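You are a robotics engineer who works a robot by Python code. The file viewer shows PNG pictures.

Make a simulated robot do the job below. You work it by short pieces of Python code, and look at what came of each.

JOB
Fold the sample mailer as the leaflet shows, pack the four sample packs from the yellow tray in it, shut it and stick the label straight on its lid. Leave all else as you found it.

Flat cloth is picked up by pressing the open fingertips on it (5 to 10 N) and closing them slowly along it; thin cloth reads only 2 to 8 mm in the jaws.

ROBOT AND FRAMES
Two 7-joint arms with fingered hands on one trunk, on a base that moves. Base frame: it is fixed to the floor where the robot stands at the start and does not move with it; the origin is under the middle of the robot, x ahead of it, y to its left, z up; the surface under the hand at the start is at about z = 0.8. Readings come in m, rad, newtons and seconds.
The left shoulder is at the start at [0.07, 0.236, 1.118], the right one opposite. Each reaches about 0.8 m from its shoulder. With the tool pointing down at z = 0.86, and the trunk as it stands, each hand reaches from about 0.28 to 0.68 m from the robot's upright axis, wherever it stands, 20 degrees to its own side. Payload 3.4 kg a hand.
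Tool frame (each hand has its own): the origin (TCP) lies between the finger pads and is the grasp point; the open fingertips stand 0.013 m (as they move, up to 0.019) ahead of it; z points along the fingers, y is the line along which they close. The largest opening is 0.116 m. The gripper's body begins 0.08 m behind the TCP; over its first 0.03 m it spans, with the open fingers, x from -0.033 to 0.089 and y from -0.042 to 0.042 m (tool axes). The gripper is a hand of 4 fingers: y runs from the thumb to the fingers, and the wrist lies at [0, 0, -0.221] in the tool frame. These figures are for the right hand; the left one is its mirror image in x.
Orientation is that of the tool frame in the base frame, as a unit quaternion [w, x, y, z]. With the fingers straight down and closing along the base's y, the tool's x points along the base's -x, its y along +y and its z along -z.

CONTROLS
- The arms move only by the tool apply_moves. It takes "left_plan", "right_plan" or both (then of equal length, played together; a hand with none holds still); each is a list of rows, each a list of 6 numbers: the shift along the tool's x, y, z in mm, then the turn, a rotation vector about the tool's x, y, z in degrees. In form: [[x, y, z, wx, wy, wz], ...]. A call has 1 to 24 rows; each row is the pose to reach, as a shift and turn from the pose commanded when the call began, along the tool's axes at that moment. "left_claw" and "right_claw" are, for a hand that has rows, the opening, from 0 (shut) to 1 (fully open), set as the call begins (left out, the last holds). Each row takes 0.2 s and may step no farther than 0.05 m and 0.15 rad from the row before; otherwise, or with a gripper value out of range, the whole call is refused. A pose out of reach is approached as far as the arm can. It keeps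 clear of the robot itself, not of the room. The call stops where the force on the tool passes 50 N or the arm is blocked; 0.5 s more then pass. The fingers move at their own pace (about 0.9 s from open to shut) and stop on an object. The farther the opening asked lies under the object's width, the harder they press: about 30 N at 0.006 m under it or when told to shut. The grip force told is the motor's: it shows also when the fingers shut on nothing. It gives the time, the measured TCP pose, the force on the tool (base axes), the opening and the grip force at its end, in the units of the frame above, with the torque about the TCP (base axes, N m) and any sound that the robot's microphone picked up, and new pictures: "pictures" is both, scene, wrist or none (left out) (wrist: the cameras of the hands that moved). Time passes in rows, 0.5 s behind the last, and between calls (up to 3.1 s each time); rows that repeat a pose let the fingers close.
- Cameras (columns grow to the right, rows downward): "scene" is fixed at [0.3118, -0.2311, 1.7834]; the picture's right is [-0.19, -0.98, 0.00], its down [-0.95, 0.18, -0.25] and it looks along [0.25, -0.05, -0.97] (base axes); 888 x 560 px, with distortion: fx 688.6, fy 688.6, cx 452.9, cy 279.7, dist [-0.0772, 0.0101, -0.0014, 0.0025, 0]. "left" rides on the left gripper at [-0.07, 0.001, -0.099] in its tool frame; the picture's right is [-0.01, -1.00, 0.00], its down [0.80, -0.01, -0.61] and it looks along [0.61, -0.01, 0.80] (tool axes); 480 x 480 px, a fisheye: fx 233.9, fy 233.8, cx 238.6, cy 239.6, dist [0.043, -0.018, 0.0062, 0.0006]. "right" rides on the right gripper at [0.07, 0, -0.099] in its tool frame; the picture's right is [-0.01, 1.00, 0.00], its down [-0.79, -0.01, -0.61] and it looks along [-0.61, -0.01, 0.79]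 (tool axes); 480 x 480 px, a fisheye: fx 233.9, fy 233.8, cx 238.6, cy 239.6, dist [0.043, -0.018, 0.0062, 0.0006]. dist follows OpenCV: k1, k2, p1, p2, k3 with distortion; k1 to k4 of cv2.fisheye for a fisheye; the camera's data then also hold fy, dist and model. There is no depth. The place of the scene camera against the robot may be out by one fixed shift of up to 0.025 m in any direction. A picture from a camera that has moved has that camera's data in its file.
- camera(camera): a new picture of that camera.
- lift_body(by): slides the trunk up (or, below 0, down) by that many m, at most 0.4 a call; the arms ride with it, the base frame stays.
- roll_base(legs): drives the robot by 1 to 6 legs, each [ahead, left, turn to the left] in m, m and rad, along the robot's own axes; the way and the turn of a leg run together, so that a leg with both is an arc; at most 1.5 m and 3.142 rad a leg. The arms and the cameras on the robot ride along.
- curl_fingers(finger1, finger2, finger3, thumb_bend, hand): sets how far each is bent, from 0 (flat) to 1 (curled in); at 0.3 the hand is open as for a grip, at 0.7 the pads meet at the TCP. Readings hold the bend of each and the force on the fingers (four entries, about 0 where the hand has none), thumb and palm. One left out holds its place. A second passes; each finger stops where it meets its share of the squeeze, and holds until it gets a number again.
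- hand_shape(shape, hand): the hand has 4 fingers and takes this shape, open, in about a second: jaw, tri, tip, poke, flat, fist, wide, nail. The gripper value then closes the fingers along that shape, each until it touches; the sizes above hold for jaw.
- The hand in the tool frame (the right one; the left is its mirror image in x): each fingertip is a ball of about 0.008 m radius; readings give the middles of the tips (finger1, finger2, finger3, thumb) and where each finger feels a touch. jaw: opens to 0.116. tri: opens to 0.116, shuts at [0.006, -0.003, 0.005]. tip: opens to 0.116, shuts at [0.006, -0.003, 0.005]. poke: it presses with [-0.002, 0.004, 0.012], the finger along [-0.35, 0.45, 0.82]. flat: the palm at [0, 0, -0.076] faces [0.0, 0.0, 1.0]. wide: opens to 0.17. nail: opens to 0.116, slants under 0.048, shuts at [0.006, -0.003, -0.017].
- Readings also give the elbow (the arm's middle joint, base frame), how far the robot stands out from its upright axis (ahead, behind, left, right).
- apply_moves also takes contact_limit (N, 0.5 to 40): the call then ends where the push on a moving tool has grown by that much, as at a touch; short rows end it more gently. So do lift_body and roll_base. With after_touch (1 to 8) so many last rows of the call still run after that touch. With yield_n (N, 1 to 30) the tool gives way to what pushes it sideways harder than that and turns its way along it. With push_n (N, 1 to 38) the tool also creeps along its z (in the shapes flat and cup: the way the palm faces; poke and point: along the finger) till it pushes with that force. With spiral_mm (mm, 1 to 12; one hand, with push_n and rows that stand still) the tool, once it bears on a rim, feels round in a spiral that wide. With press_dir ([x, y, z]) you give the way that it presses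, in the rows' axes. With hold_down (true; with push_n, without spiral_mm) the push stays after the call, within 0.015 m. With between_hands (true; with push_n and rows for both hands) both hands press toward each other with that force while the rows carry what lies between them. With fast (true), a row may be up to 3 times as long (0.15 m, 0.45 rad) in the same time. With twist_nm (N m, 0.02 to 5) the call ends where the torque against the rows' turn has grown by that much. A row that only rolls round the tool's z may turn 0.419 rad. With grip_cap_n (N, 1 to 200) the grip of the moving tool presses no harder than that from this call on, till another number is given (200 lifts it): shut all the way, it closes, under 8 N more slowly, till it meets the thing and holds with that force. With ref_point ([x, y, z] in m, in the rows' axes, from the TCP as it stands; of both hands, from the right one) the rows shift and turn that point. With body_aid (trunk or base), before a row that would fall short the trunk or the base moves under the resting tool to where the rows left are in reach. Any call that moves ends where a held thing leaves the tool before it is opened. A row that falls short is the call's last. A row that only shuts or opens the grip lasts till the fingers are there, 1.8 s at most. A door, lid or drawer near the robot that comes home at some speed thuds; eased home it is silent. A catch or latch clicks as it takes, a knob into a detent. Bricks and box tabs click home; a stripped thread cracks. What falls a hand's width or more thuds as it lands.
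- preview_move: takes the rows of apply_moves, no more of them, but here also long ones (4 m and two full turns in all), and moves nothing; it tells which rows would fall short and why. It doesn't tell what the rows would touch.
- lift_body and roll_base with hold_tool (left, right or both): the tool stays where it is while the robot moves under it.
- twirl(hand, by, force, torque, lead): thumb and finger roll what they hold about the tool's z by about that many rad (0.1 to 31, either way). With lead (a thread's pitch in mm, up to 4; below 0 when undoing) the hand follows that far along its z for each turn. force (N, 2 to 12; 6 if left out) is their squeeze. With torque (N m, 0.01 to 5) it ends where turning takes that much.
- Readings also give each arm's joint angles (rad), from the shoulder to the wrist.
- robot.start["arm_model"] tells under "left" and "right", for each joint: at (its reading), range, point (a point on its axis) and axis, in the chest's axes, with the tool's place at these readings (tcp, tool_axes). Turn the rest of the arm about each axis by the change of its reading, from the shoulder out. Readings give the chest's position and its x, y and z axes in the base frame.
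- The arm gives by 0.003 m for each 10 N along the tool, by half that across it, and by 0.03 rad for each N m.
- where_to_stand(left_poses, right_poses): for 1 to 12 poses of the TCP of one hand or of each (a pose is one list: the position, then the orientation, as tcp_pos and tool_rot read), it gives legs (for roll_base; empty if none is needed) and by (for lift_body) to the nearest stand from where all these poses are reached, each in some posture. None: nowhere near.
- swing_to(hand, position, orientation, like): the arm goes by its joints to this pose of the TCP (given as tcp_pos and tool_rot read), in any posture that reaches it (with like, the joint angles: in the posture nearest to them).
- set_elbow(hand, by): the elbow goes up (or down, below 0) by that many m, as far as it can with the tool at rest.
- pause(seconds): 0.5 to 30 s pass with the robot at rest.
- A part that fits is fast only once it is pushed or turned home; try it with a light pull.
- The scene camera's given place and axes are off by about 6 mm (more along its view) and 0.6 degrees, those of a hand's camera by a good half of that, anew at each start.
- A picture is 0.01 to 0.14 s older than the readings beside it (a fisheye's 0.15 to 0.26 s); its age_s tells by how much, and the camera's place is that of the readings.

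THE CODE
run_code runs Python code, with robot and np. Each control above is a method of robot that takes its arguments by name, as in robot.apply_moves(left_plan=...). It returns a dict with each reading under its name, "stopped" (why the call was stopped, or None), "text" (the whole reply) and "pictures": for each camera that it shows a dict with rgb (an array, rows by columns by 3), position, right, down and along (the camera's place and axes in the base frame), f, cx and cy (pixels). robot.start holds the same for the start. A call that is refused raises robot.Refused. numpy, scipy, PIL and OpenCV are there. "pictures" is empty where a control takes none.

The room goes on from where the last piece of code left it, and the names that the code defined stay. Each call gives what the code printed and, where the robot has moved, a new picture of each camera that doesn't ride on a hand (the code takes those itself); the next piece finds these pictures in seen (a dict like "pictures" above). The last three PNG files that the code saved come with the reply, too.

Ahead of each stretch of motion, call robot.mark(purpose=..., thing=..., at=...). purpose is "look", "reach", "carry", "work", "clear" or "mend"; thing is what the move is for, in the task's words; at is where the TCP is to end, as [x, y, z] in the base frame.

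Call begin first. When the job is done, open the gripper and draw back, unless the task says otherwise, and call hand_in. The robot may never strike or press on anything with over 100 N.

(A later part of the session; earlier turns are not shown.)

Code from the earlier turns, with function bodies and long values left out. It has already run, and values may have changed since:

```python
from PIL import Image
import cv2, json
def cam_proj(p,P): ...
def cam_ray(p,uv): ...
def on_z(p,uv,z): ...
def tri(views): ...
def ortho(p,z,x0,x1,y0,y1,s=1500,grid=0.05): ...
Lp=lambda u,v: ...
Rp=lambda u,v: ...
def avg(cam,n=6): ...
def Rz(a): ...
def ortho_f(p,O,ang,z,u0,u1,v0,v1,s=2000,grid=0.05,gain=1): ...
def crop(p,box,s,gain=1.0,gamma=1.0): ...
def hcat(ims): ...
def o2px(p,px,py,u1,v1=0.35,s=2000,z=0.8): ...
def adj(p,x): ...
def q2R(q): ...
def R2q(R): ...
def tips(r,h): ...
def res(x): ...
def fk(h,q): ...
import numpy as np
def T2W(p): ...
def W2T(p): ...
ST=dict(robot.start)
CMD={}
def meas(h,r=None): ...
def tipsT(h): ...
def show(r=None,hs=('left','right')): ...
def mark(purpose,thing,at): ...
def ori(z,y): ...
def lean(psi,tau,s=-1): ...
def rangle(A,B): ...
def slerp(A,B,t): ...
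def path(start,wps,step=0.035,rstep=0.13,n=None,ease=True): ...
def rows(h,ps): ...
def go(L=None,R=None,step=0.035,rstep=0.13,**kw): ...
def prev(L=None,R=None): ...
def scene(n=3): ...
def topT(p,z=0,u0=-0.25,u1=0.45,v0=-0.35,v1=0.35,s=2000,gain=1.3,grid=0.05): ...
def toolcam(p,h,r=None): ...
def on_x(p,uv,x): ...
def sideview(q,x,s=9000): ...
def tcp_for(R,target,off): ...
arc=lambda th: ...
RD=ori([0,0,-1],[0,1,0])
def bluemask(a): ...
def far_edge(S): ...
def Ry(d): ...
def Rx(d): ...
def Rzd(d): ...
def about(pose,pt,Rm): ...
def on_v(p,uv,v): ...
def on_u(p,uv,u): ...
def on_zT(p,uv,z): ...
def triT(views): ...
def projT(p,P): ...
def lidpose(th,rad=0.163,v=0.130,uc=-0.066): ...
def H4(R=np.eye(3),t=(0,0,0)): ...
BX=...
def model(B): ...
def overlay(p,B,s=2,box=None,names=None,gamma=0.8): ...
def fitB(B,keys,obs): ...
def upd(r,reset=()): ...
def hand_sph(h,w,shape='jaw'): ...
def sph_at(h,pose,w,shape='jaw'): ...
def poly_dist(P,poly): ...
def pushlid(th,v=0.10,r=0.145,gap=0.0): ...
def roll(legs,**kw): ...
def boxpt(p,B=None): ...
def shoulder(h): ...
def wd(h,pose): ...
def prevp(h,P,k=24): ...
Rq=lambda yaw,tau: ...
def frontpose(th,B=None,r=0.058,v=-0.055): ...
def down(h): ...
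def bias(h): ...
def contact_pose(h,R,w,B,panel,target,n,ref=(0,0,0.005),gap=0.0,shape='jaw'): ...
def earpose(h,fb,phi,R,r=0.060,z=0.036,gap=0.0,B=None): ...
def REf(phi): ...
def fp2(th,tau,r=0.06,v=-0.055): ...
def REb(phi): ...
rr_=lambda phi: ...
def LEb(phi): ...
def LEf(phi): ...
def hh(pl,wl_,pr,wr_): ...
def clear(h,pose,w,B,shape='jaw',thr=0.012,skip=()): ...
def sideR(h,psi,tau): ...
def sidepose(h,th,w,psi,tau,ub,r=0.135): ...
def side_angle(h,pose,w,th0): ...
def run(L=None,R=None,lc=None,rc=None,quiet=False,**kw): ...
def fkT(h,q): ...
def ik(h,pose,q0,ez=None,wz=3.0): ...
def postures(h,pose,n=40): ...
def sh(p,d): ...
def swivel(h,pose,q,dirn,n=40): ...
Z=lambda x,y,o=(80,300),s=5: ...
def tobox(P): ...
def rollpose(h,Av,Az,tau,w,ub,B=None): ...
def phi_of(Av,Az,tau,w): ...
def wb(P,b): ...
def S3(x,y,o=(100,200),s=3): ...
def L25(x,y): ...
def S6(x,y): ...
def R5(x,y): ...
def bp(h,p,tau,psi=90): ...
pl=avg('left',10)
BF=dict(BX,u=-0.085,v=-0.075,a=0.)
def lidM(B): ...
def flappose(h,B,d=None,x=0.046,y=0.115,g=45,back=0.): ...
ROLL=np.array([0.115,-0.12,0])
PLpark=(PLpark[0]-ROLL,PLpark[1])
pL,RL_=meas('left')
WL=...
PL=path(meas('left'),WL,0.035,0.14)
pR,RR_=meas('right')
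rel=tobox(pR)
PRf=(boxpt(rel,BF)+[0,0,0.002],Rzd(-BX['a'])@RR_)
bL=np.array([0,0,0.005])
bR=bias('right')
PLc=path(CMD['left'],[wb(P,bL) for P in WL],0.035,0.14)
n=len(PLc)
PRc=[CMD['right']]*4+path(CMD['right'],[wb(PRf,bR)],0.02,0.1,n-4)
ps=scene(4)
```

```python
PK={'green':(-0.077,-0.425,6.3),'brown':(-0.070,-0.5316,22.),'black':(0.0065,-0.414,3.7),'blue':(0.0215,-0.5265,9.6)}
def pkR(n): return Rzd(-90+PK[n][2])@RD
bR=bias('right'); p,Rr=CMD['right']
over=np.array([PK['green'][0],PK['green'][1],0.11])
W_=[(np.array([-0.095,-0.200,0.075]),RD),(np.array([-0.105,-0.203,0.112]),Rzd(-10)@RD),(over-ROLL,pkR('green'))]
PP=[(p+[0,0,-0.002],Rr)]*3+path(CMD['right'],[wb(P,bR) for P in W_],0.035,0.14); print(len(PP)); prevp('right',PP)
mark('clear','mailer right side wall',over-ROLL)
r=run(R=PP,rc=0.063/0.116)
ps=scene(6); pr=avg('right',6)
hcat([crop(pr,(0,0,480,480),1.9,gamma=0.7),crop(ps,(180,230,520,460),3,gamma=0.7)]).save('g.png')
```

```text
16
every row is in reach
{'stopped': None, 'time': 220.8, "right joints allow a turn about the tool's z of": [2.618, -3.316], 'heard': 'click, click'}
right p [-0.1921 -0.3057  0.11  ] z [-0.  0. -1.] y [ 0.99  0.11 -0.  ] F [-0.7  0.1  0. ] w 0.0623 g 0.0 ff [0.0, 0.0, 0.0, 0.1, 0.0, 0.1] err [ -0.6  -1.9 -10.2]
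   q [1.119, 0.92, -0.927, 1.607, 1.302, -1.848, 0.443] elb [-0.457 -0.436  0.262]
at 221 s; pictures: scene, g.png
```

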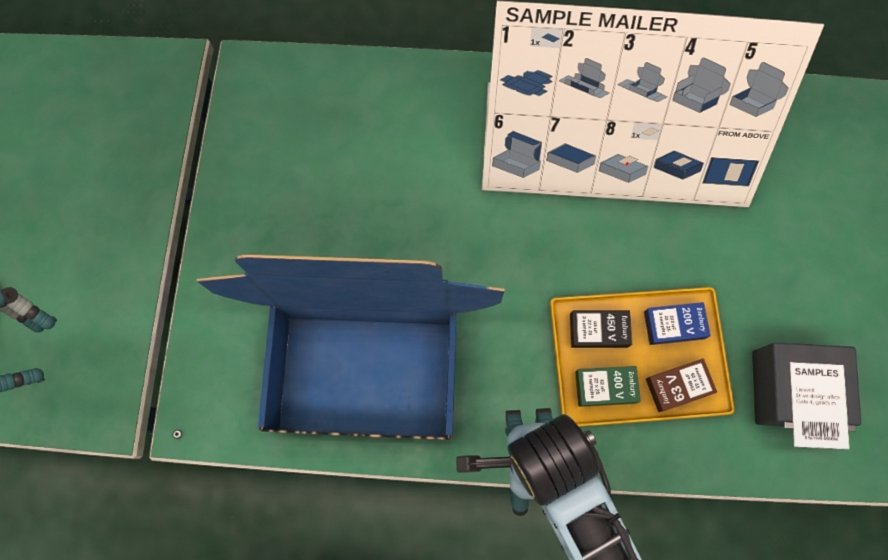

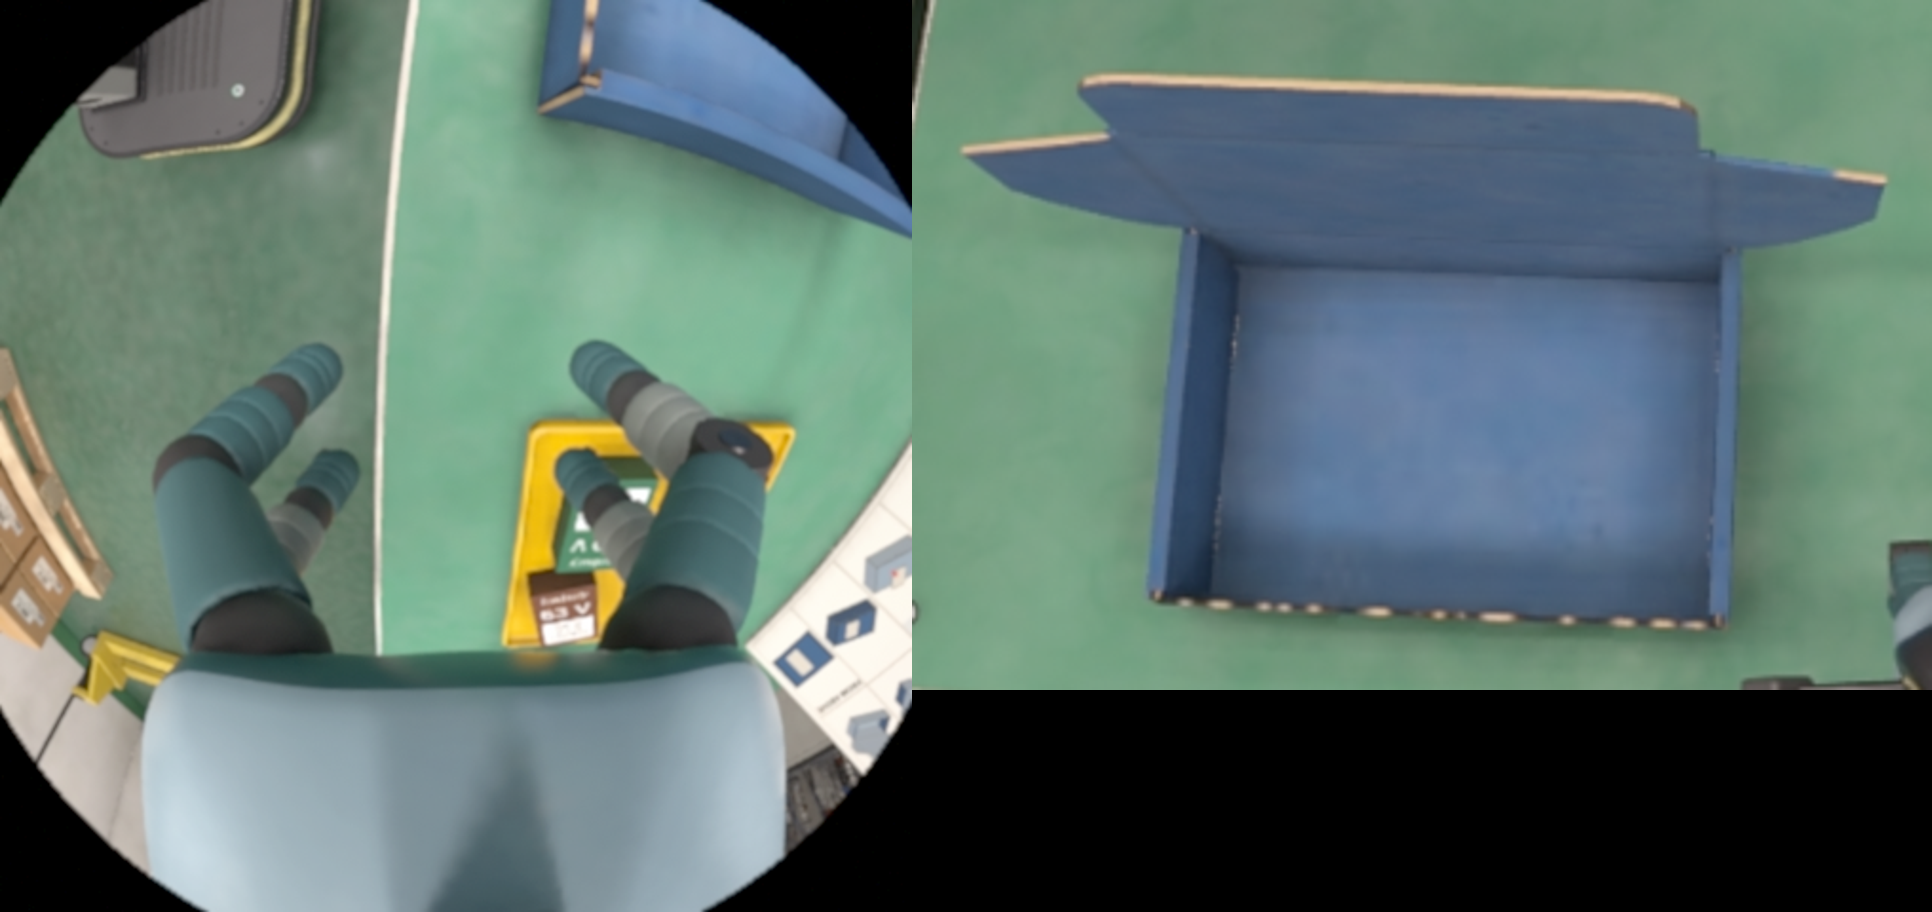

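```python
print(list(ST.keys())); print(r['text'][-500:])
def S3b(x,y): return np.array([(x-912)/3+180-0.5,y/3+230-0.5])
BX.update(u=-0.085,v=-0.075,a=1.)
obs=[(ps,'front',2,S3b(1156,600)),(ps,'front',1,S3b(1722,625)),(ps,'back',1,S3b(1191,231)),(ps,'back',2,S3b(1730,251)),(ps,'dL',4,S3b(963,150)),(ps,'dR',4,S3b(1886,179)),(ps,'dL',5,S3b(1109,134))]
fitB(BX,['u','v','a','back','dL'],obs)
pr1=pr
hcat([overlay(pr,BX,2,gamma=0.7),crop(pr,(250,200,430,360),5.5,gamma=0.8)]).save('g.png')
overlay(ps,BX,4,(180,230,520,460),gamma=0.7).save('h.png')
```

```text
['stopped', 'text', 'time', 'left_tcp_pos', 'left_tool_rot', 'left_contact_force', 'left_torque', 'left_gripper_width', 'left_grasp_force', 'left_shape', 'left_bend', 'left_finger forces', 'left_fingertips', 'left_joint angles', 'left_elbow', 'right_tcp_pos', 'right_tool_rot', 'right_contact_force', 'right_torque', 'right_gripper_width', 'right_grasp_force', 'right_shape', 'right_bend', 'right_finger forces', 'right_fingertips', 'right_joint angles', 'right_elbow', 'trunk travel left (down, up)', 'robot x, y, heading', 'stands out', 'chest position', 'chest axes', 'pictures', 'arm_model', "left joints allow a turn about the tool's z of", "right joints allow a turn about the tool's z of", 'stopped in row 4 (right hand)', 'stopped in row 8 (left hand)', 'left_mean force', 'right_mean force', 'right_still pressing with', 'stopped in row 6 (left hand)', 'stopped in row 7 (right hand)', 'stopped in row 6 (right hand)', 'stopped in row 5 (right hand)', 'stopped in row 7 (left hand)', 'left_still pressing with', 'left hand out of reach, approached as far as the arm can', 'heard']
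0.0387, 0.0041], [0.0179, -0.0389, 0.0049]]
right_joint angles: [1.119, 0.92, -0.927, 1.607, 1.302, -1.848, 0.443]
right_elbow: [0.0022, -0.3824, 1.0627]
right joints allow a turn about the tool's z of: [2.618, -3.316]
trunk travel left (down, up): [-0.631, 0.309]
robot x, y, heading: [-0.1169, 0.1067, -0.27]
stands out: [0.65, 0.263, 0.474, 0.514]
chest position: [-0.1139, 0.1047, 1.1236]
chest axes: [[0.9645, -0.2642, -0.0033], [0.2642, 0.9645, 0.0], [0.0031, -0.0009, 1.0]]
heard: click, click
{'u': np.float64(-0.0859), 'v': np.float64(-0.0751), 'a': np.float64(1.7247), 'back': np.float64(89.133), 'dL': np.float64(1.4157)} [ 0.8  0.5 -1.8  0.1  1.  -0.3  0.1 -0.5 -0.1 -0.  -0.8 -0.3  0.9  0.6]
at 221 s; pictures: g.png, h.png
```

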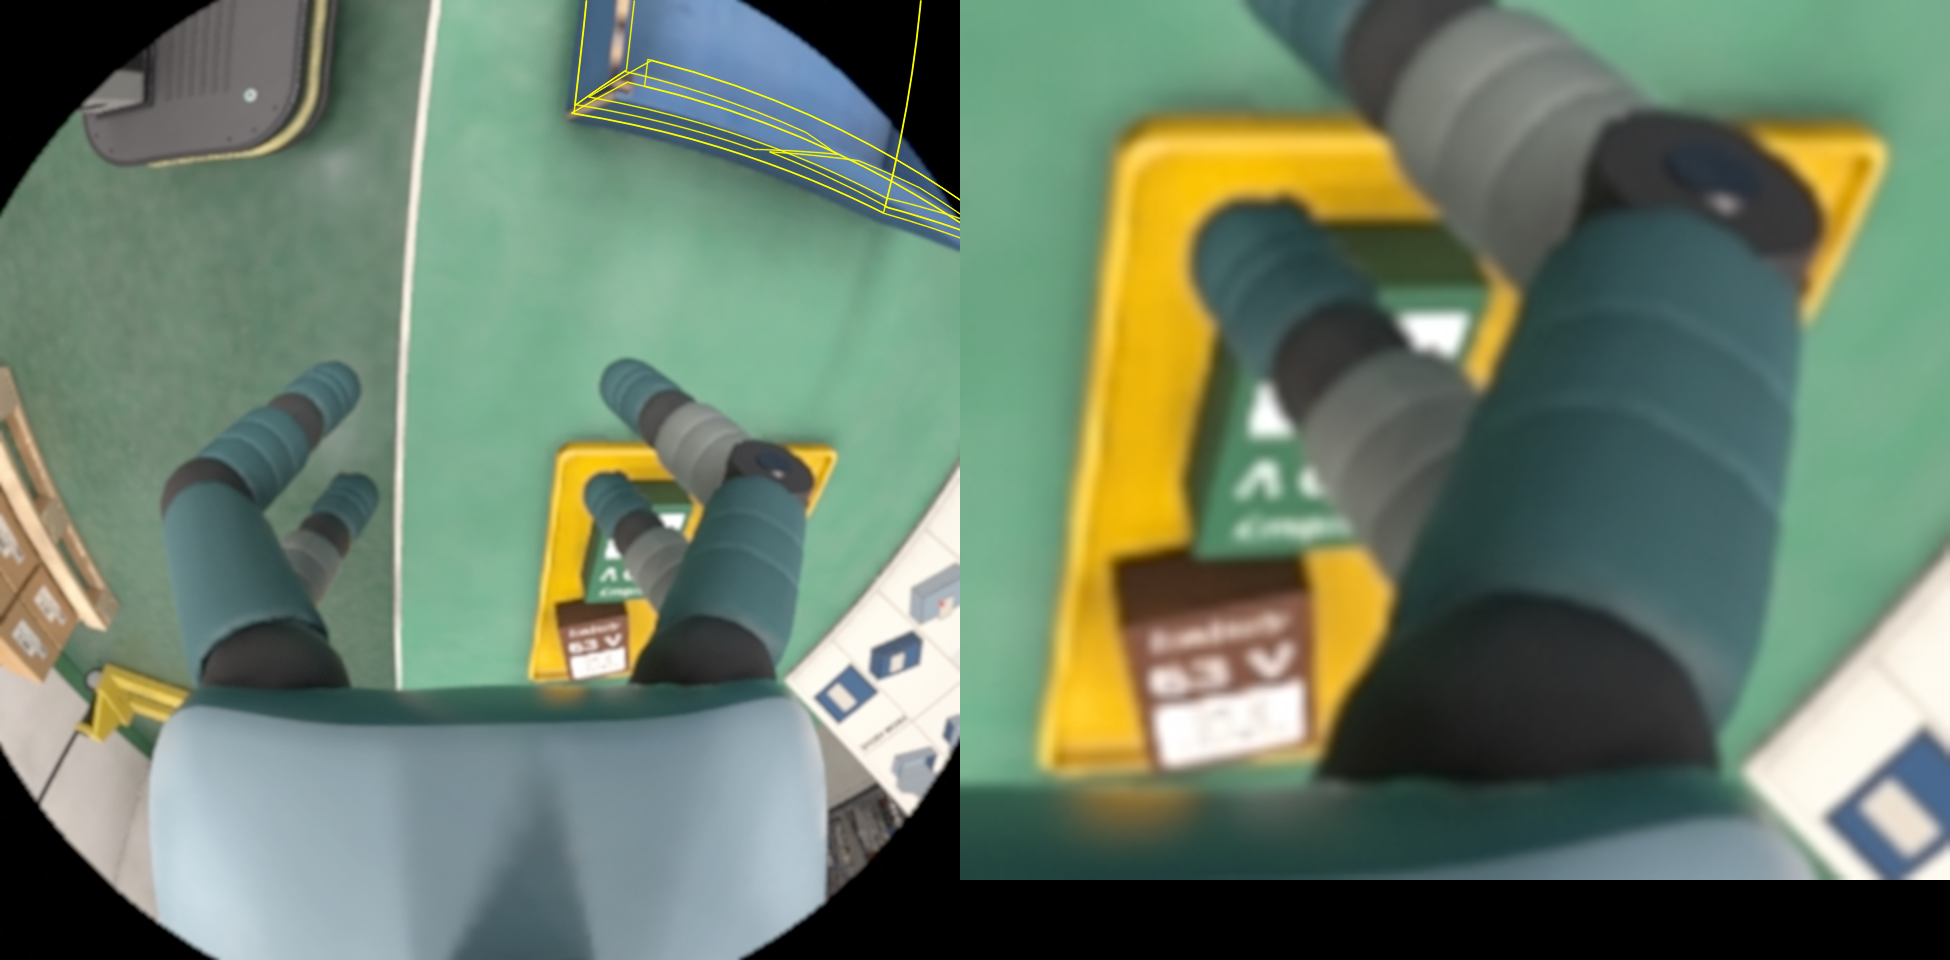

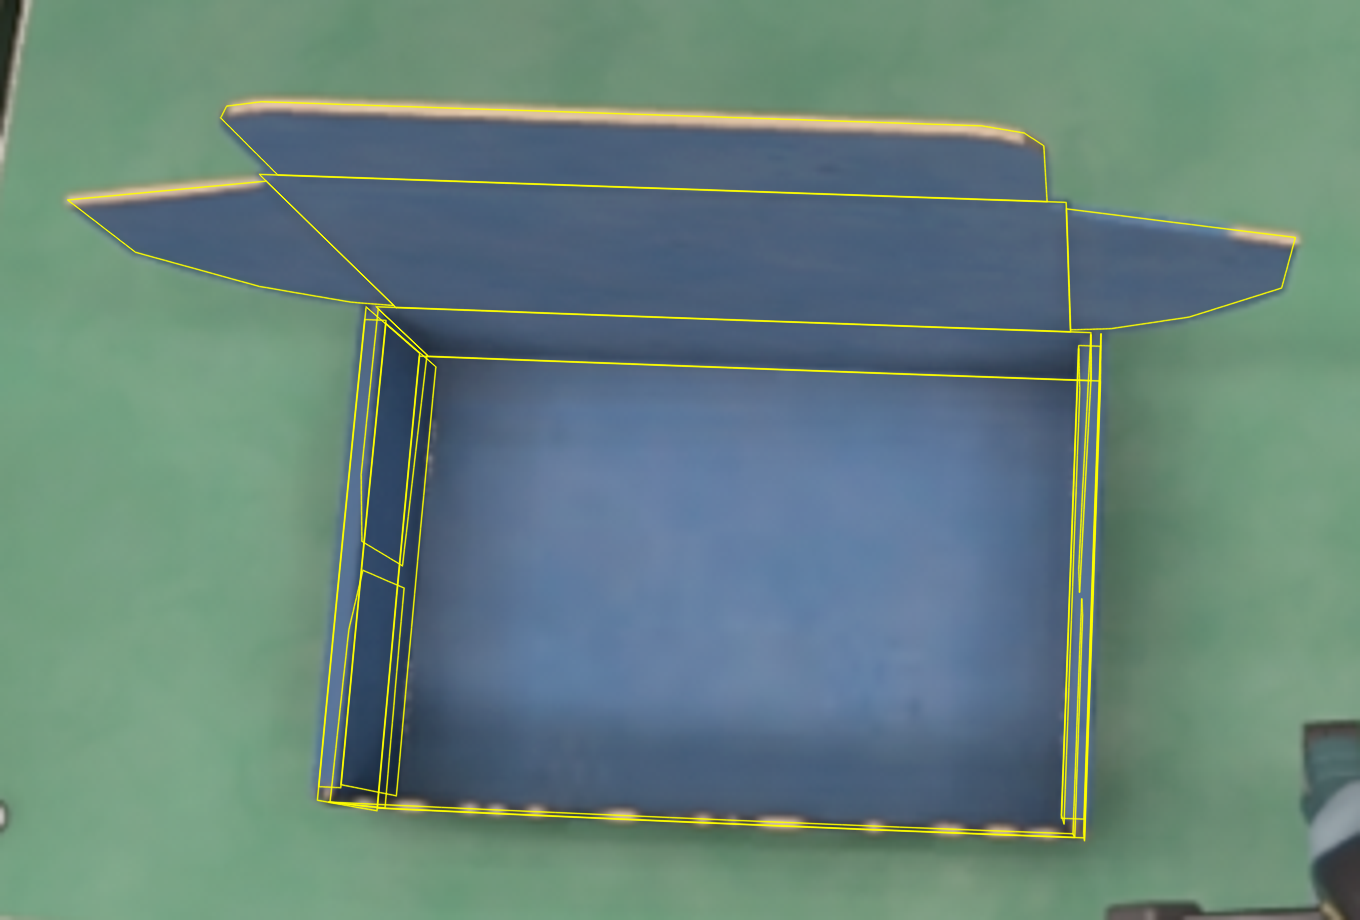

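```python
mark('reach','green sample pack',[PK['green'][0],PK['green'][1],0.022])
r=roll([[0.1155,-0.119,0.0]])
pr=avg('right',8); ps=scene(4)
def pkpoly(n,z):
    u,v,d=PK[n]; return np.array([[.025,.0412,0],[.025,-.0412,0],[-.025,-.0412,0],[-.025,.0412,0]])@Rzd(d).T+[u,v,z]
def drawpolys(p,polys,s=2,box=None,gamma=0.8,col=(255,0,255)):
    box=box or (0,0,p['rgb'].shape[1],p['rgb'].shape[0]); im=np.array(crop(p,box,s,gamma=gamma))
    for poly in polys:
        pts=np.vstack([np.linspace(poly[i],poly[(i+1)%len(poly)],10) for i in range(len(poly))])
        uv=(projT(p,pts)+0.5-box[:2])*s-0.5; cv2.polylines(im,[np.round(uv*8).astype(np.int32)],True,col,1,cv2.LINE_AA,3)
    return Image.fromarray(im)
drawpolys(pr,[pkpoly(n,0.03) for n in PK],4,(40,60,480,360)).save('g.png')
```

```text
{'stopped': None, 'time': 222.9}
left p [0.0035 0.148  0.2673] z [-0.01 -0.69 -0.73] y [ 1.    0.   -0.02] F [-0.2  0.1 -0.7] w 0.0431 g 0.1 ff [0.0, 0.1, 0.1, 0.0, 0.0, 0.0] err [-1.5 -6.5  2.3]
   q [1.485, 0.653, -0.819, 0.775, -1.346, 1.892, -2.854] elb [-0.281  0.266  0.323]
right p [-0.078  -0.4239  0.1099] z [-0.01 -0.   -1.  ] y [ 0.99  0.11 -0.01] F [ 0.2 -0.3 -0.1] w 0.0623 g 0.1 ff [0.1, 0.0, 0.1, 0.1, 0.1, 0.1] err [ -0.6  -1.9 -10.2]
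   q [1.119, 0.92, -0.927, 1.607, 1.304, -1.85, 0.442] elb [-0.343 -0.555  0.257]
base [-0.5841 -0.1169] -0.18350514464359866
at 223 s; pictures: scene, g.png
```

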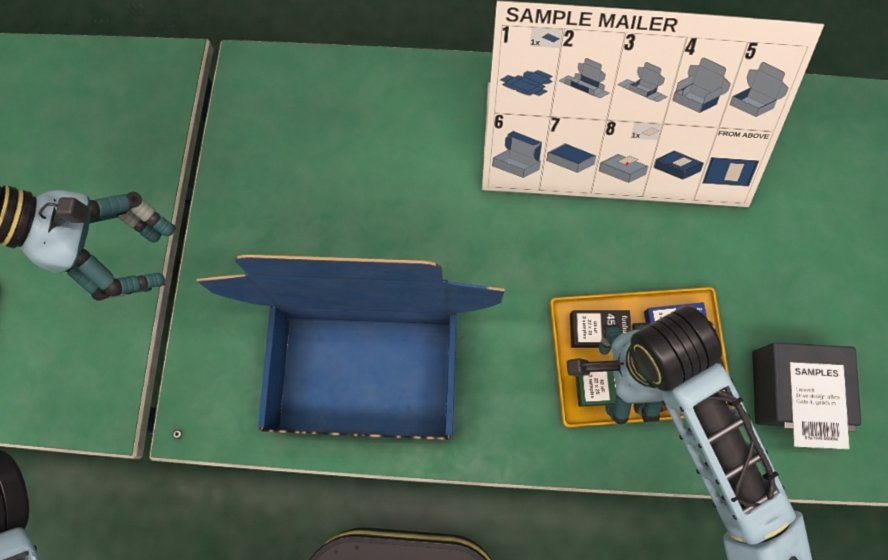

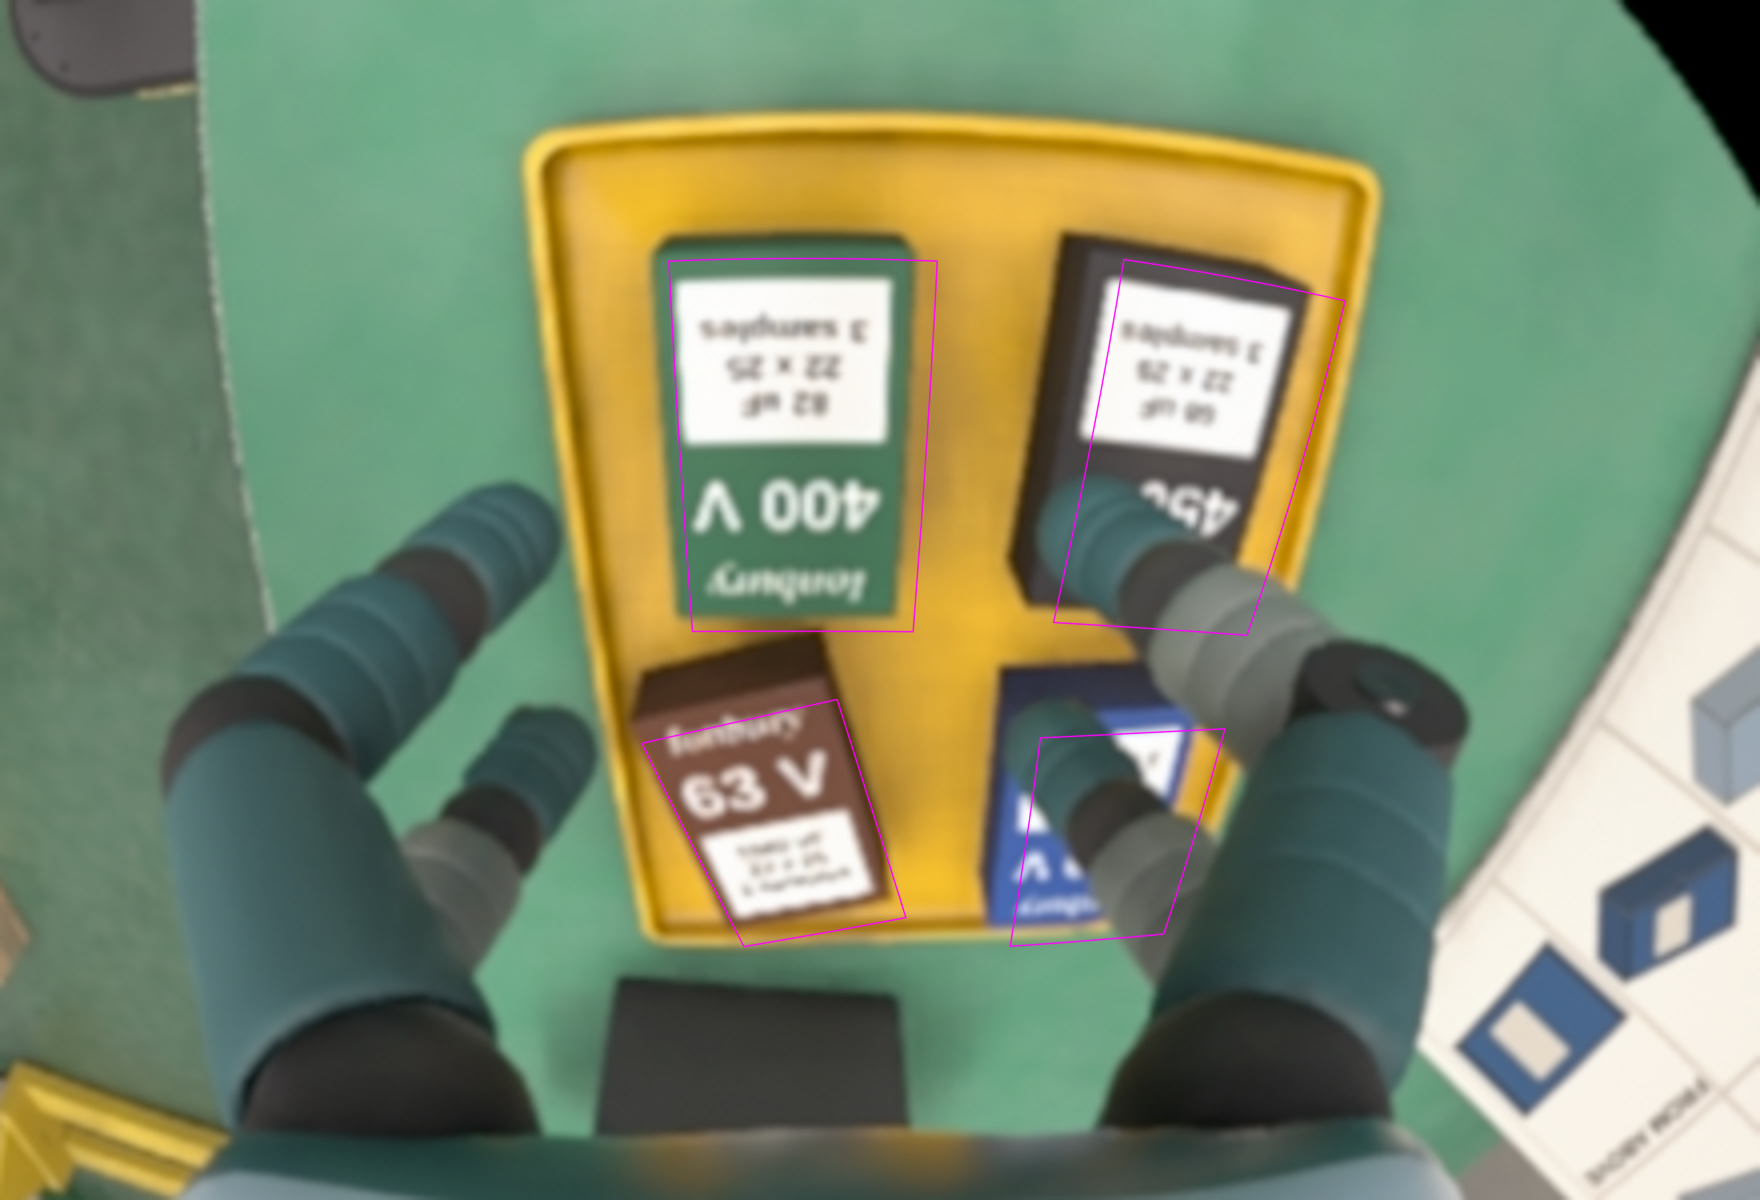

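```python
pr2=pr
def O3(c,rw): return projT(ps,np.array([[0.12-rw/3400,-0.28-c/3400,0.03]]))[0]
def H4x(x,y): return np.array([x/4+40-0.5,y/4+60-0.5])
pairs={'g_fl':((362,770),(653,255)),'g_bl':((345,600),(915,254)),'g_br':((625,568),(896,616)),'g_fr':((645,740),(678,617)),
'br_fl':((755,780),(631,719)),'br_bl':((690,620),(828,677)),'br_br':((957,512),(891,896)),'br_fr':((1020,672),(733,927)),
'k_fl':((320,480),(1094,250)),'k_bl':((310,310),(1310,290)),'k_fr':((603,462),(1028,603)),'bl_fl':((712,443),(1014,710)),'bl_fr':((993,395),(990,925)),
'rim_fl':((283,872),(538,143)),'rim_bl':((205,262),(1371,178)),'rim_fr':((1096,765),(651,935))}
TR={}
for k,(a,b) in pairs.items():
    X,res=triT([(ps,O3(*a)),(pr,H4x(*b))]); TR[k]=X; print(k,X.round(4),np.round(res,4))
```

```text
g_fl [-0.1076 -0.3838  0.0431] [0.0003 0.0003]
g_bl [-0.0705 -0.3675  0.115 ] [0.0019 0.0019]
g_br [-0.0473 -0.4675  0.0164] [0.0024 0.0024]
g_fr [-0.0992 -0.4699  0.0248] [0.0024 0.0024]
br_fl [-0.1106 -0.5035  0.0214] [0.0023 0.0023]
br_bl [-0.0623 -0.486   0.0185] [0.0016 0.0016]
br_br [-0.0309 -0.5667  0.0161] [0.0028 0.0028]
br_fr [-0.0789 -0.5834  0.0198] [0.0026 0.0026]
k_fl [-0.015  -0.3791 -0.0069] [0.0013 0.0013]
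k_bl [ 0.0343 -0.3743  0.0058] [0.0009 0.0009]
k_fr [-0.0133 -0.4641  0.0071] [0.002 0.002]
bl_fl [-0.0087 -0.4964  0.0089] [0.0027 0.0027]
bl_fr [ 0.0042 -0.5783  0.0151] [0.0029 0.0029]
rim_fl [-0.1356 -0.3658  0.0156] [0.0003 0.0003]
rim_bl [ 0.0519 -0.3441 -0.009 ] [0.0015 0.0015]
rim_fr [-0.1059 -0.6118  0.0037] [0.0036 0.0036]
at 223 s; pictures: none, as the robot has not moved
```

```python
from scipy.optimize import least_squares
ob={'green':[((1,1,1),(915,254)),((1,-1,1),(896,616)),((-1,-1,1),(678,617)),((-1,1,1),(653,255)),((-1,1,0),(671,236)),((1,1,0),(900,235))],
'brown':[((-1,1,1),(631,719)),((1,1,1),(828,677)),((1,-1,1),(891,896)),((-1,-1,1),(733,927)),((-1,1,0),(643,673)),((1,1,0),(821,633))],
'black':[((-1,1,1),(1094,250)),((1,1,1),(1310,290)),((-1,-1,1),(1028,603)),((-1,1,0),(1062,233)),((-1,-1,0),(1008,558))],
'blue':[((-1,1,1),(1014,710)),((-1,-1,1),(990,925)),((-1,1,0),(1000,668)),((-1,-1,0),(981,880))]}
def f(x):
    zt,zb=x[:2]; e=[]
    for i,n in enumerate(PK):
        u,v,d=x[2+3*i:5+3*i]
        for (a,b,c),px in ob[n]:
            P=Rzd(d)@[a*.0251,b*.0414,0]+[u,v,zt if c else zb]; e+=list(projT(pr,P[None])[0]-H4x(*px))
        e.append((d-PK[n][2])*1.0)
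    return np.array(e)
s=least_squares(f,[0.025,0.003]+[a for n in PK for a in PK[n]],x_scale=[.001,.001]+[.001,.001,1]*4)
print(s.x[:2].round(4),s.x[2:].reshape(4,3).round(4),np.abs(s.fun).max())
# rim height from the two hand pictures
def H55(x,y): return np.array([(x-960)/5.5+250-0.5,y/5.5+200-0.5])
for k,a,b in(('rim_fl',(1133,152),(538,143)),('rim_bl',(1878,150),(1371,178)),('rim_fr',(1046,765),(651,935)),('br_fl',(1121,622),(631,719)),('br_fl0',(1113,562),(643,673)),('g_fr',(1195,553),(678,617))):
    X,res=triT([(pr1,H55(*a)),(pr2,H4x(*b))]); print(k,X.round(4),np.round(res,4))
```

```text
[0.0224 0.0011] [[-0.0807 -0.4254  6.306 ]
 [-0.0735 -0.531  21.5584]
 [ 0.0019 -0.4143  3.3196]
 [ 0.0158 -0.5255  9.6434]] 1.0829156791996866
rim_fl [-0.1399 -0.3677  0.003 ] [0.0012 0.0012]
rim_bl [ 0.0422 -0.345   0.0015] [0.0025 0.0025]
rim_fr [-0.1099 -0.6212 -0.0059] [0.0006 0.0006]
br_fl [-0.1134 -0.5077  0.0136] [0.0006 0.0006]
br_fl0 [-0.1132 -0.507  -0.0064] [0.0001 0.0001]
g_fr [-0.1022 -0.4744  0.0152] [0.0001 0.0001]
at 223 s; pictures: none, as the robot has not moved
```

```python
for i,n in enumerate(list(PK)): PK[n]=tuple(s.x[2+3*i:5+3*i])
def pk_grasp(n,z=0.0205,sh=0.): u,v,d=PK[n]; return (np.array([u,v,z])+Rzd(d)@[0,-sh,0],pkR(n))
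def carry_wps(G,tv,tz,sh=0.):
    Rb=Rzd(BX['a'])@RD; T_=boxpt([0.004+sh,tv,tz]); zc=0.128
    a=G[0]; mid=boxpt([-0.012,-0.17,zc])
    return [(a+[0,0,0.035],G[1]),(np.array([0.45*a[0]+0.55*mid[0]-0.005,0.6*a[1]+0.4*mid[1],0.105]),slerp(G[1],Rb,0.35)),(mid,slerp(G[1],Rb,0.8)),
            (np.array([T_[0]-0.003,T_[1]-0.012,zc-0.006]),Rb),(np.array([T_[0],T_[1],0.085]),Rb),(T_,Rb)]
def chk(PP,w,pack=True):
    worst={}
    for P in PP:
        for k,(d,i) in clear('right',P,w,BX,thr=0.02).items(): worst[k]=min(worst.get(k,99),d)
        if pack:
            C=np.array([[a*.0414,b*.0251,c] for a in np.linspace(-1,1,5) for b in np.linspace(-1,1,3) for c in(-0.002,0.019)])@P[1].T+P[0]
            for k,poly in model(BX).items():
                d=round((poly_dist(C,poly).min()-0.0012)*1000)
                if d<20 and k!='base': worst['pk_'+k]=min(worst.get('pk_'+k,99),d)
    return worst
G=pk_grasp('green'); W_=carry_wps(G,0.043,0.0215)
print(chk(path(G,W_,0.02,0.1),0.05))
bR=bias('right'); print(bR)
r=go(R=[wb(G,bR)],step=0.025)
print(tipsT('right').round(4))
```

```text
{'table': 9, 's1L': 15, 's2L': 13, 'base': 6, 'ebL': 18, 'efL': 17}
[0.0006 0.0019 0.0102]
{'stopped': None, 'time': 225.2, "right joints allow a turn about the tool's z of": [2.618, -3.316]}
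right p [-0.0792 -0.4258  0.0212] z [-0.01 -0.   -1.  ] y [ 0.99  0.11 -0.01] F [0.4 0.6 0.7] w 0.0624 g 0.2 ff [0.1, 0.0, 0.0, 0.0, 0.1, 0.0] err [ 0.9 -2.4 -9.5]
   q [0.956, 0.918, -0.976, 1.578, 1.213, -1.655, 0.414] elb [-0.359 -0.557  0.231]
[[-0.043  -0.4025  0.0168]
 [-0.0382 -0.44    0.0165]
 [-0.1155 -0.4497  0.0174]
 [-0.1199 -0.4124  0.0165]]
at 225 s; pictures: scene
```

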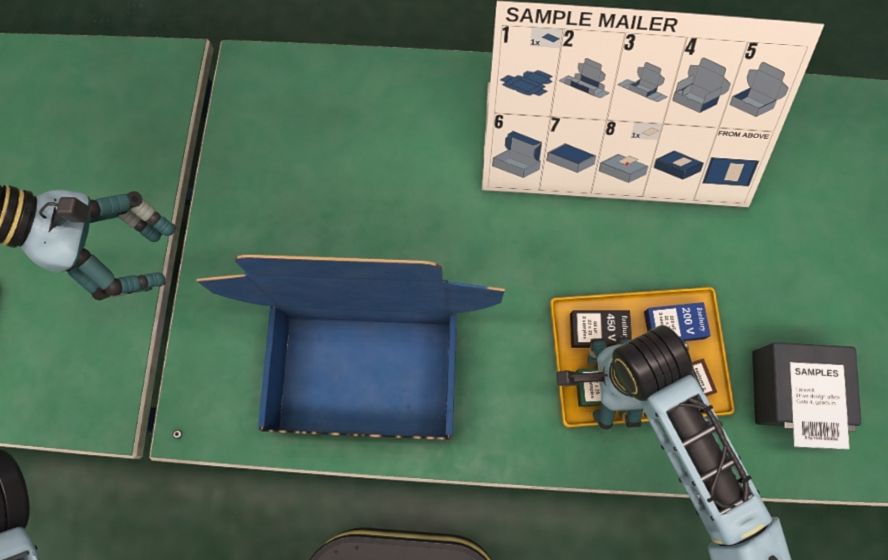

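```python
bR=bias('right'); G=pk_grasp('green',0.018)
r=run(R=[wb(G,bR)]*3,rc=0,grip_cap_n=12)
print(tipsT('right').round(4),ST.get('right_touch'))
zg=meas('right')[0][2]
if 0.04<ST['right_gripper_width']<0.056:
    W_=carry_wps(G,0.043,zg+0.001)
    mark('carry','green sample pack',W_[-1][0])
    PP=path(CMD['right'],[wb(P,bR) for P in W_],0.04,0.14); print(len(PP))
    r=run(R=PP)
    print(tobox(meas('right')[0]).round(4))
    pr=avg('right',8)
    crop(pr,(0,0,480,400),3.5,gamma=0.65).save('g.png')
```

```text
{'stopped': None, 'time': 226.4, "right joints allow a turn about the tool's z of": [2.618, -3.316]}
right p [-0.0813 -0.4255  0.0182] z [-0.01 -0.   -1.  ] y [ 0.99  0.11 -0.01] F [-0.9 -0.2 -0.4] w 0.0456 g 12.6 ff [9.1, 8.9, 8.8, 0.0, 9.2, 0.0] err [ 0.4 -2.6 -9.3]
   q [0.948, 0.923, -0.976, 1.588, 1.211, -1.649, 0.419] elb [-0.358 -0.559  0.227]
[[-0.0527 -0.4031  0.0124]
 [-0.0476 -0.4402  0.0131]
 [-0.1102 -0.448   0.013 ]
 [-0.114  -0.4115  0.0136]] [[0.0194, 0.0263, 0.0051], [-0.019, 0.0258, 0.0052], [-0.0195, -0.0253, 0.0057], [0.0184, -0.0256, 0.0052]]
19
{'stopped': None, 'time': 230.8, "right joints allow a turn about the tool's z of": [3.665, -2.443]}
right p [-0.0849 -0.0278  0.0178] z [-0.01 -0.   -1.  ] y [-0.04  1.   -0.  ] F [-1.1  0.   2. ] w 0.0455 g 12.1 ff [10.4, 10.9, 10.4, 0.0, 10.5, 0.1] err [ -0.8   1.8 -10.9]
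   q [1.316, -0.161, -1.454, 0.92, 1.276, -1.545, -0.546] elb [-0.255 -0.282  0.256]
[0.0024 0.0472 0.0178]
at 231 s; pictures: scene, g.png
```

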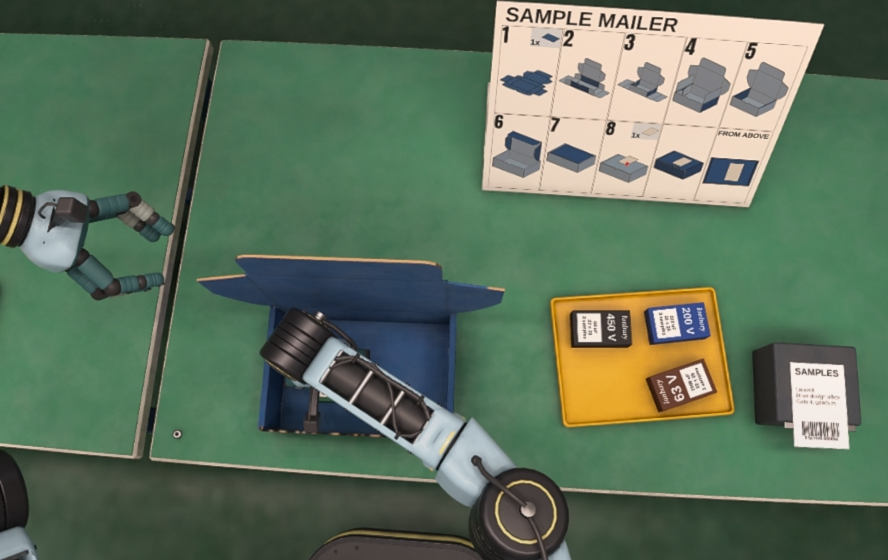

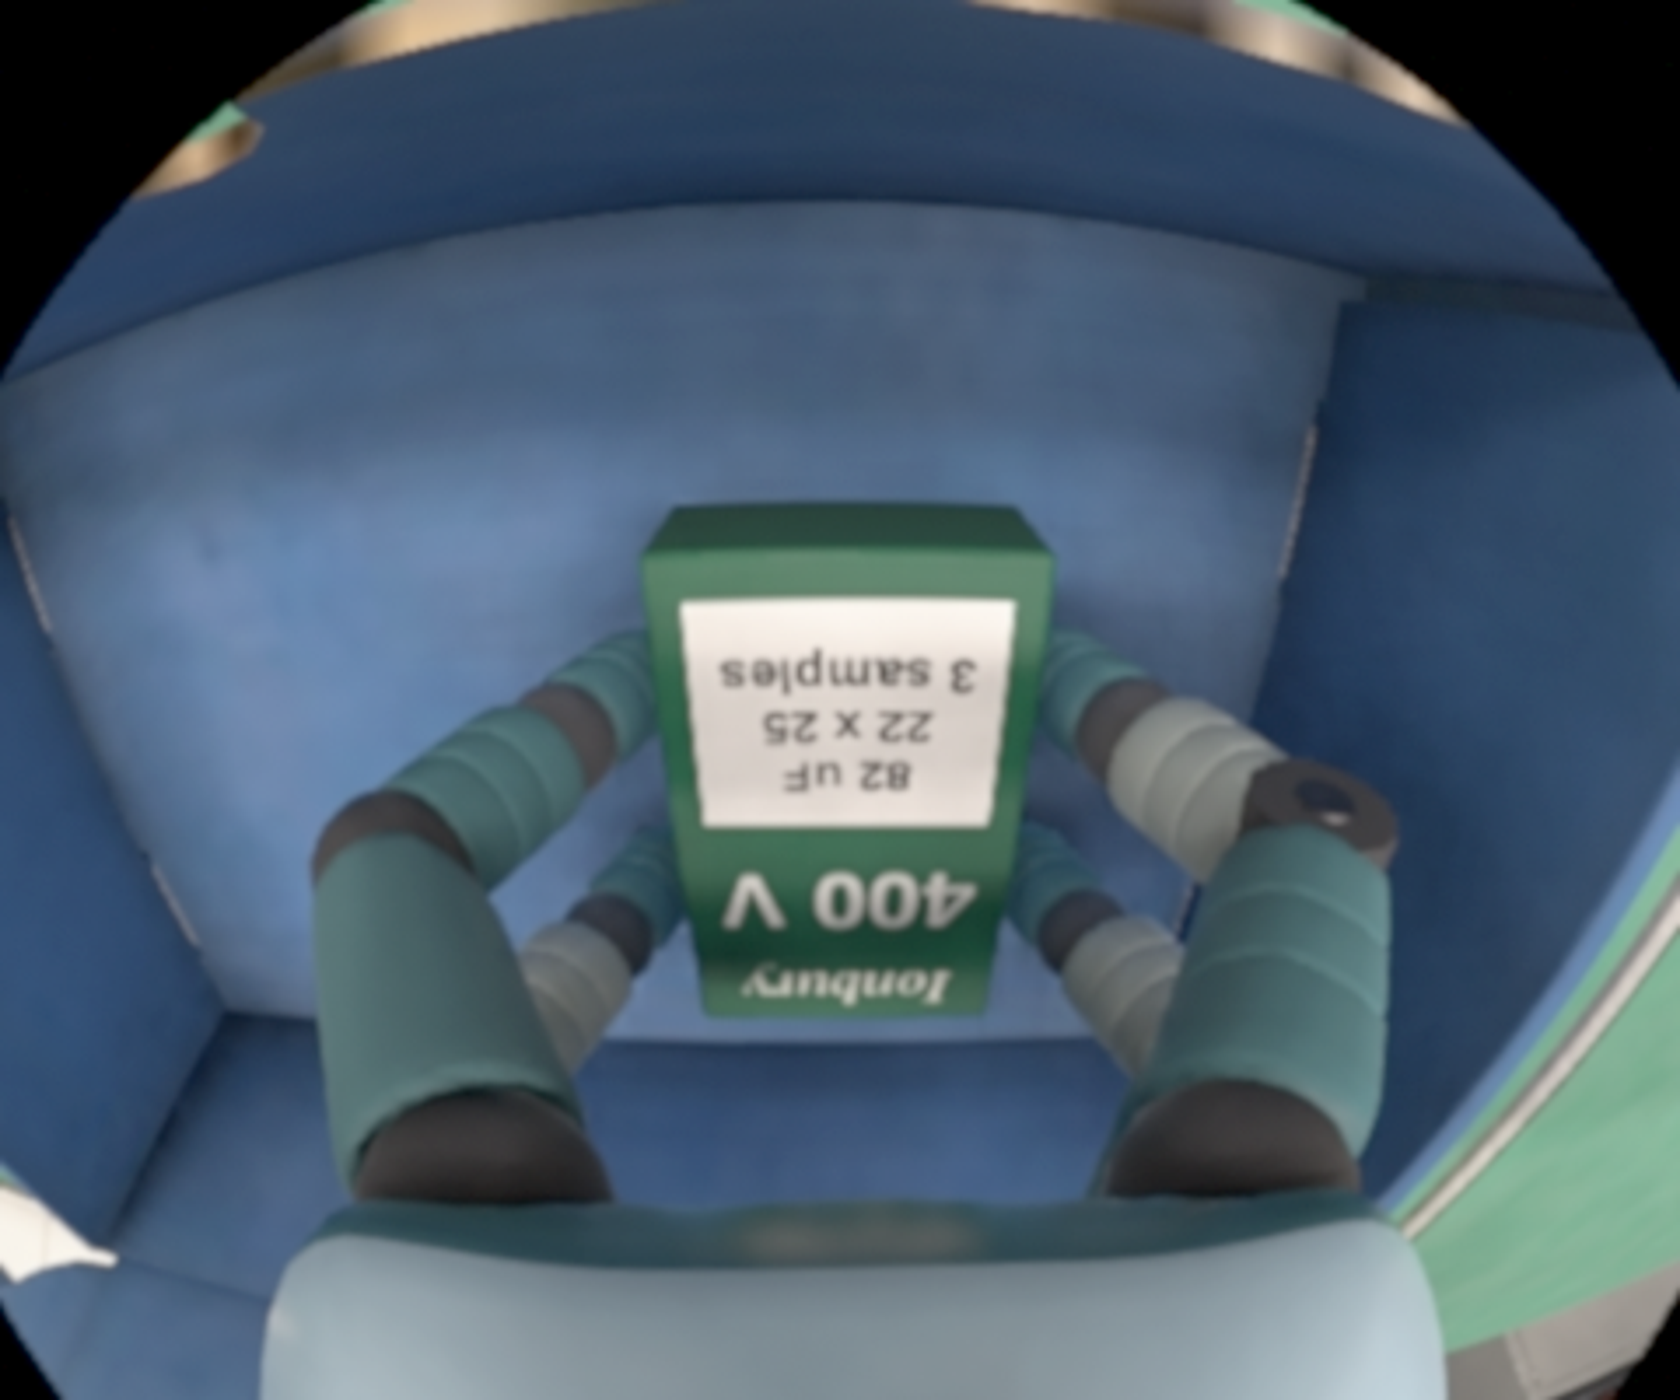

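```python
prG=pr
def H35(x,y): return np.array([x/3.5-0.5,y/3.5-0.5])
obg=[((-1,1,1),(1056,555)),((-1,-1,1),(641,555)),((1,-1,1),(703,1017)),((1,1,1),(989,1015)),((-1,1,0),(1017,510)),((-1,-1,0),(673,508))]
def f(x): return np.concatenate([projT(pr,(Rzd(x[2])@[a*.0414,b*.0251,0]+[x[0],x[1],x[3] if c else x[4]])[None])[0]-H35(*px) for (a,b,c),px in obg])
s=least_squares(f,[-0.085,-0.028,1.7,0.022,0.002],x_scale=[.001,.001,1,.001,.001]); print(s.x.round(4),np.abs(s.fun).max()); GP=s.x.copy()
def fetch_wps(P0,G):
    Rb=P0[1]; a=G[0]; mid=boxpt([-0.012,-0.17,0.115])
    return [(np.array([P0[0][0],P0[0][1],0.075]),Rb),(np.array([P0[0][0]-0.003,P0[0][1]-0.015,0.112]),Rb),(mid,slerp(G[1],Rb,0.8)),
            (np.array([0.45*a[0]+0.55*mid[0]-0.005,0.6*a[1]+0.4*mid[1],0.10]),slerp(G[1],Rb,0.3)),(a+[0,0,0.045],G[1]),(a+[0,0,0.018],G[1])]
G=pk_grasp('brown',0.0235,0.010); W_=fetch_wps(meas('right'),G)
print(chk(path(meas('right'),W_,0.02,0.1),0.058,False))
bR=np.array([-0.0003,0.0026,0.0095]); b0=bias('right')
PP=[CMD['right']]*3+path(CMD['right'],[wb(P,b0 if i<2 else bR) for i,P in enumerate(W_)],0.045,0.14); print(len(PP)); prevp('right',PP)
mark('reach','brown sample pack',G[0])
r=run(R=PP,rc=0.058/0.116)
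print(meas('right')[0]-W_[-1][0])
pr=avg('right',6)
drawpolys(pr,[pkpoly(n,0.0224) for n in('brown','blue')],3.5,(0,0,480,380)).save('g.png')
```

```text
[-0.0839 -0.0284  1.8296  0.0203 -0.0025] 0.8804670173400382
{'base': 14, 'ebL': 12, 'efL': 11, 'sL': 15, 's1L': 9, 's2L': 7, 'table': 16, 's1R': 20, 's2R': 20}
19
every row is in reach
{'stopped': None, 'time': 235.8, "right joints allow a turn about the tool's z of": [3.142, -2.793]}
right p [-0.0712 -0.5414  0.0453] z [-0.01  0.   -1.  ] y [ 0.93  0.37 -0.01] F [0.3 1.  0.1] w 0.0584 g 0.0 ff [0.0, 0.1, 0.1, 0.0, 0.0, 0.0] err [-1.1 -3.7 -5.7]
   q [1.182, 1.093, -1.199, 1.36, 1.398, -1.557, -0.152] elb [-0.372 -0.582  0.277]
[-0.0014 -0.0011  0.0038]
at 236 s; pictures: scene, g.png
```

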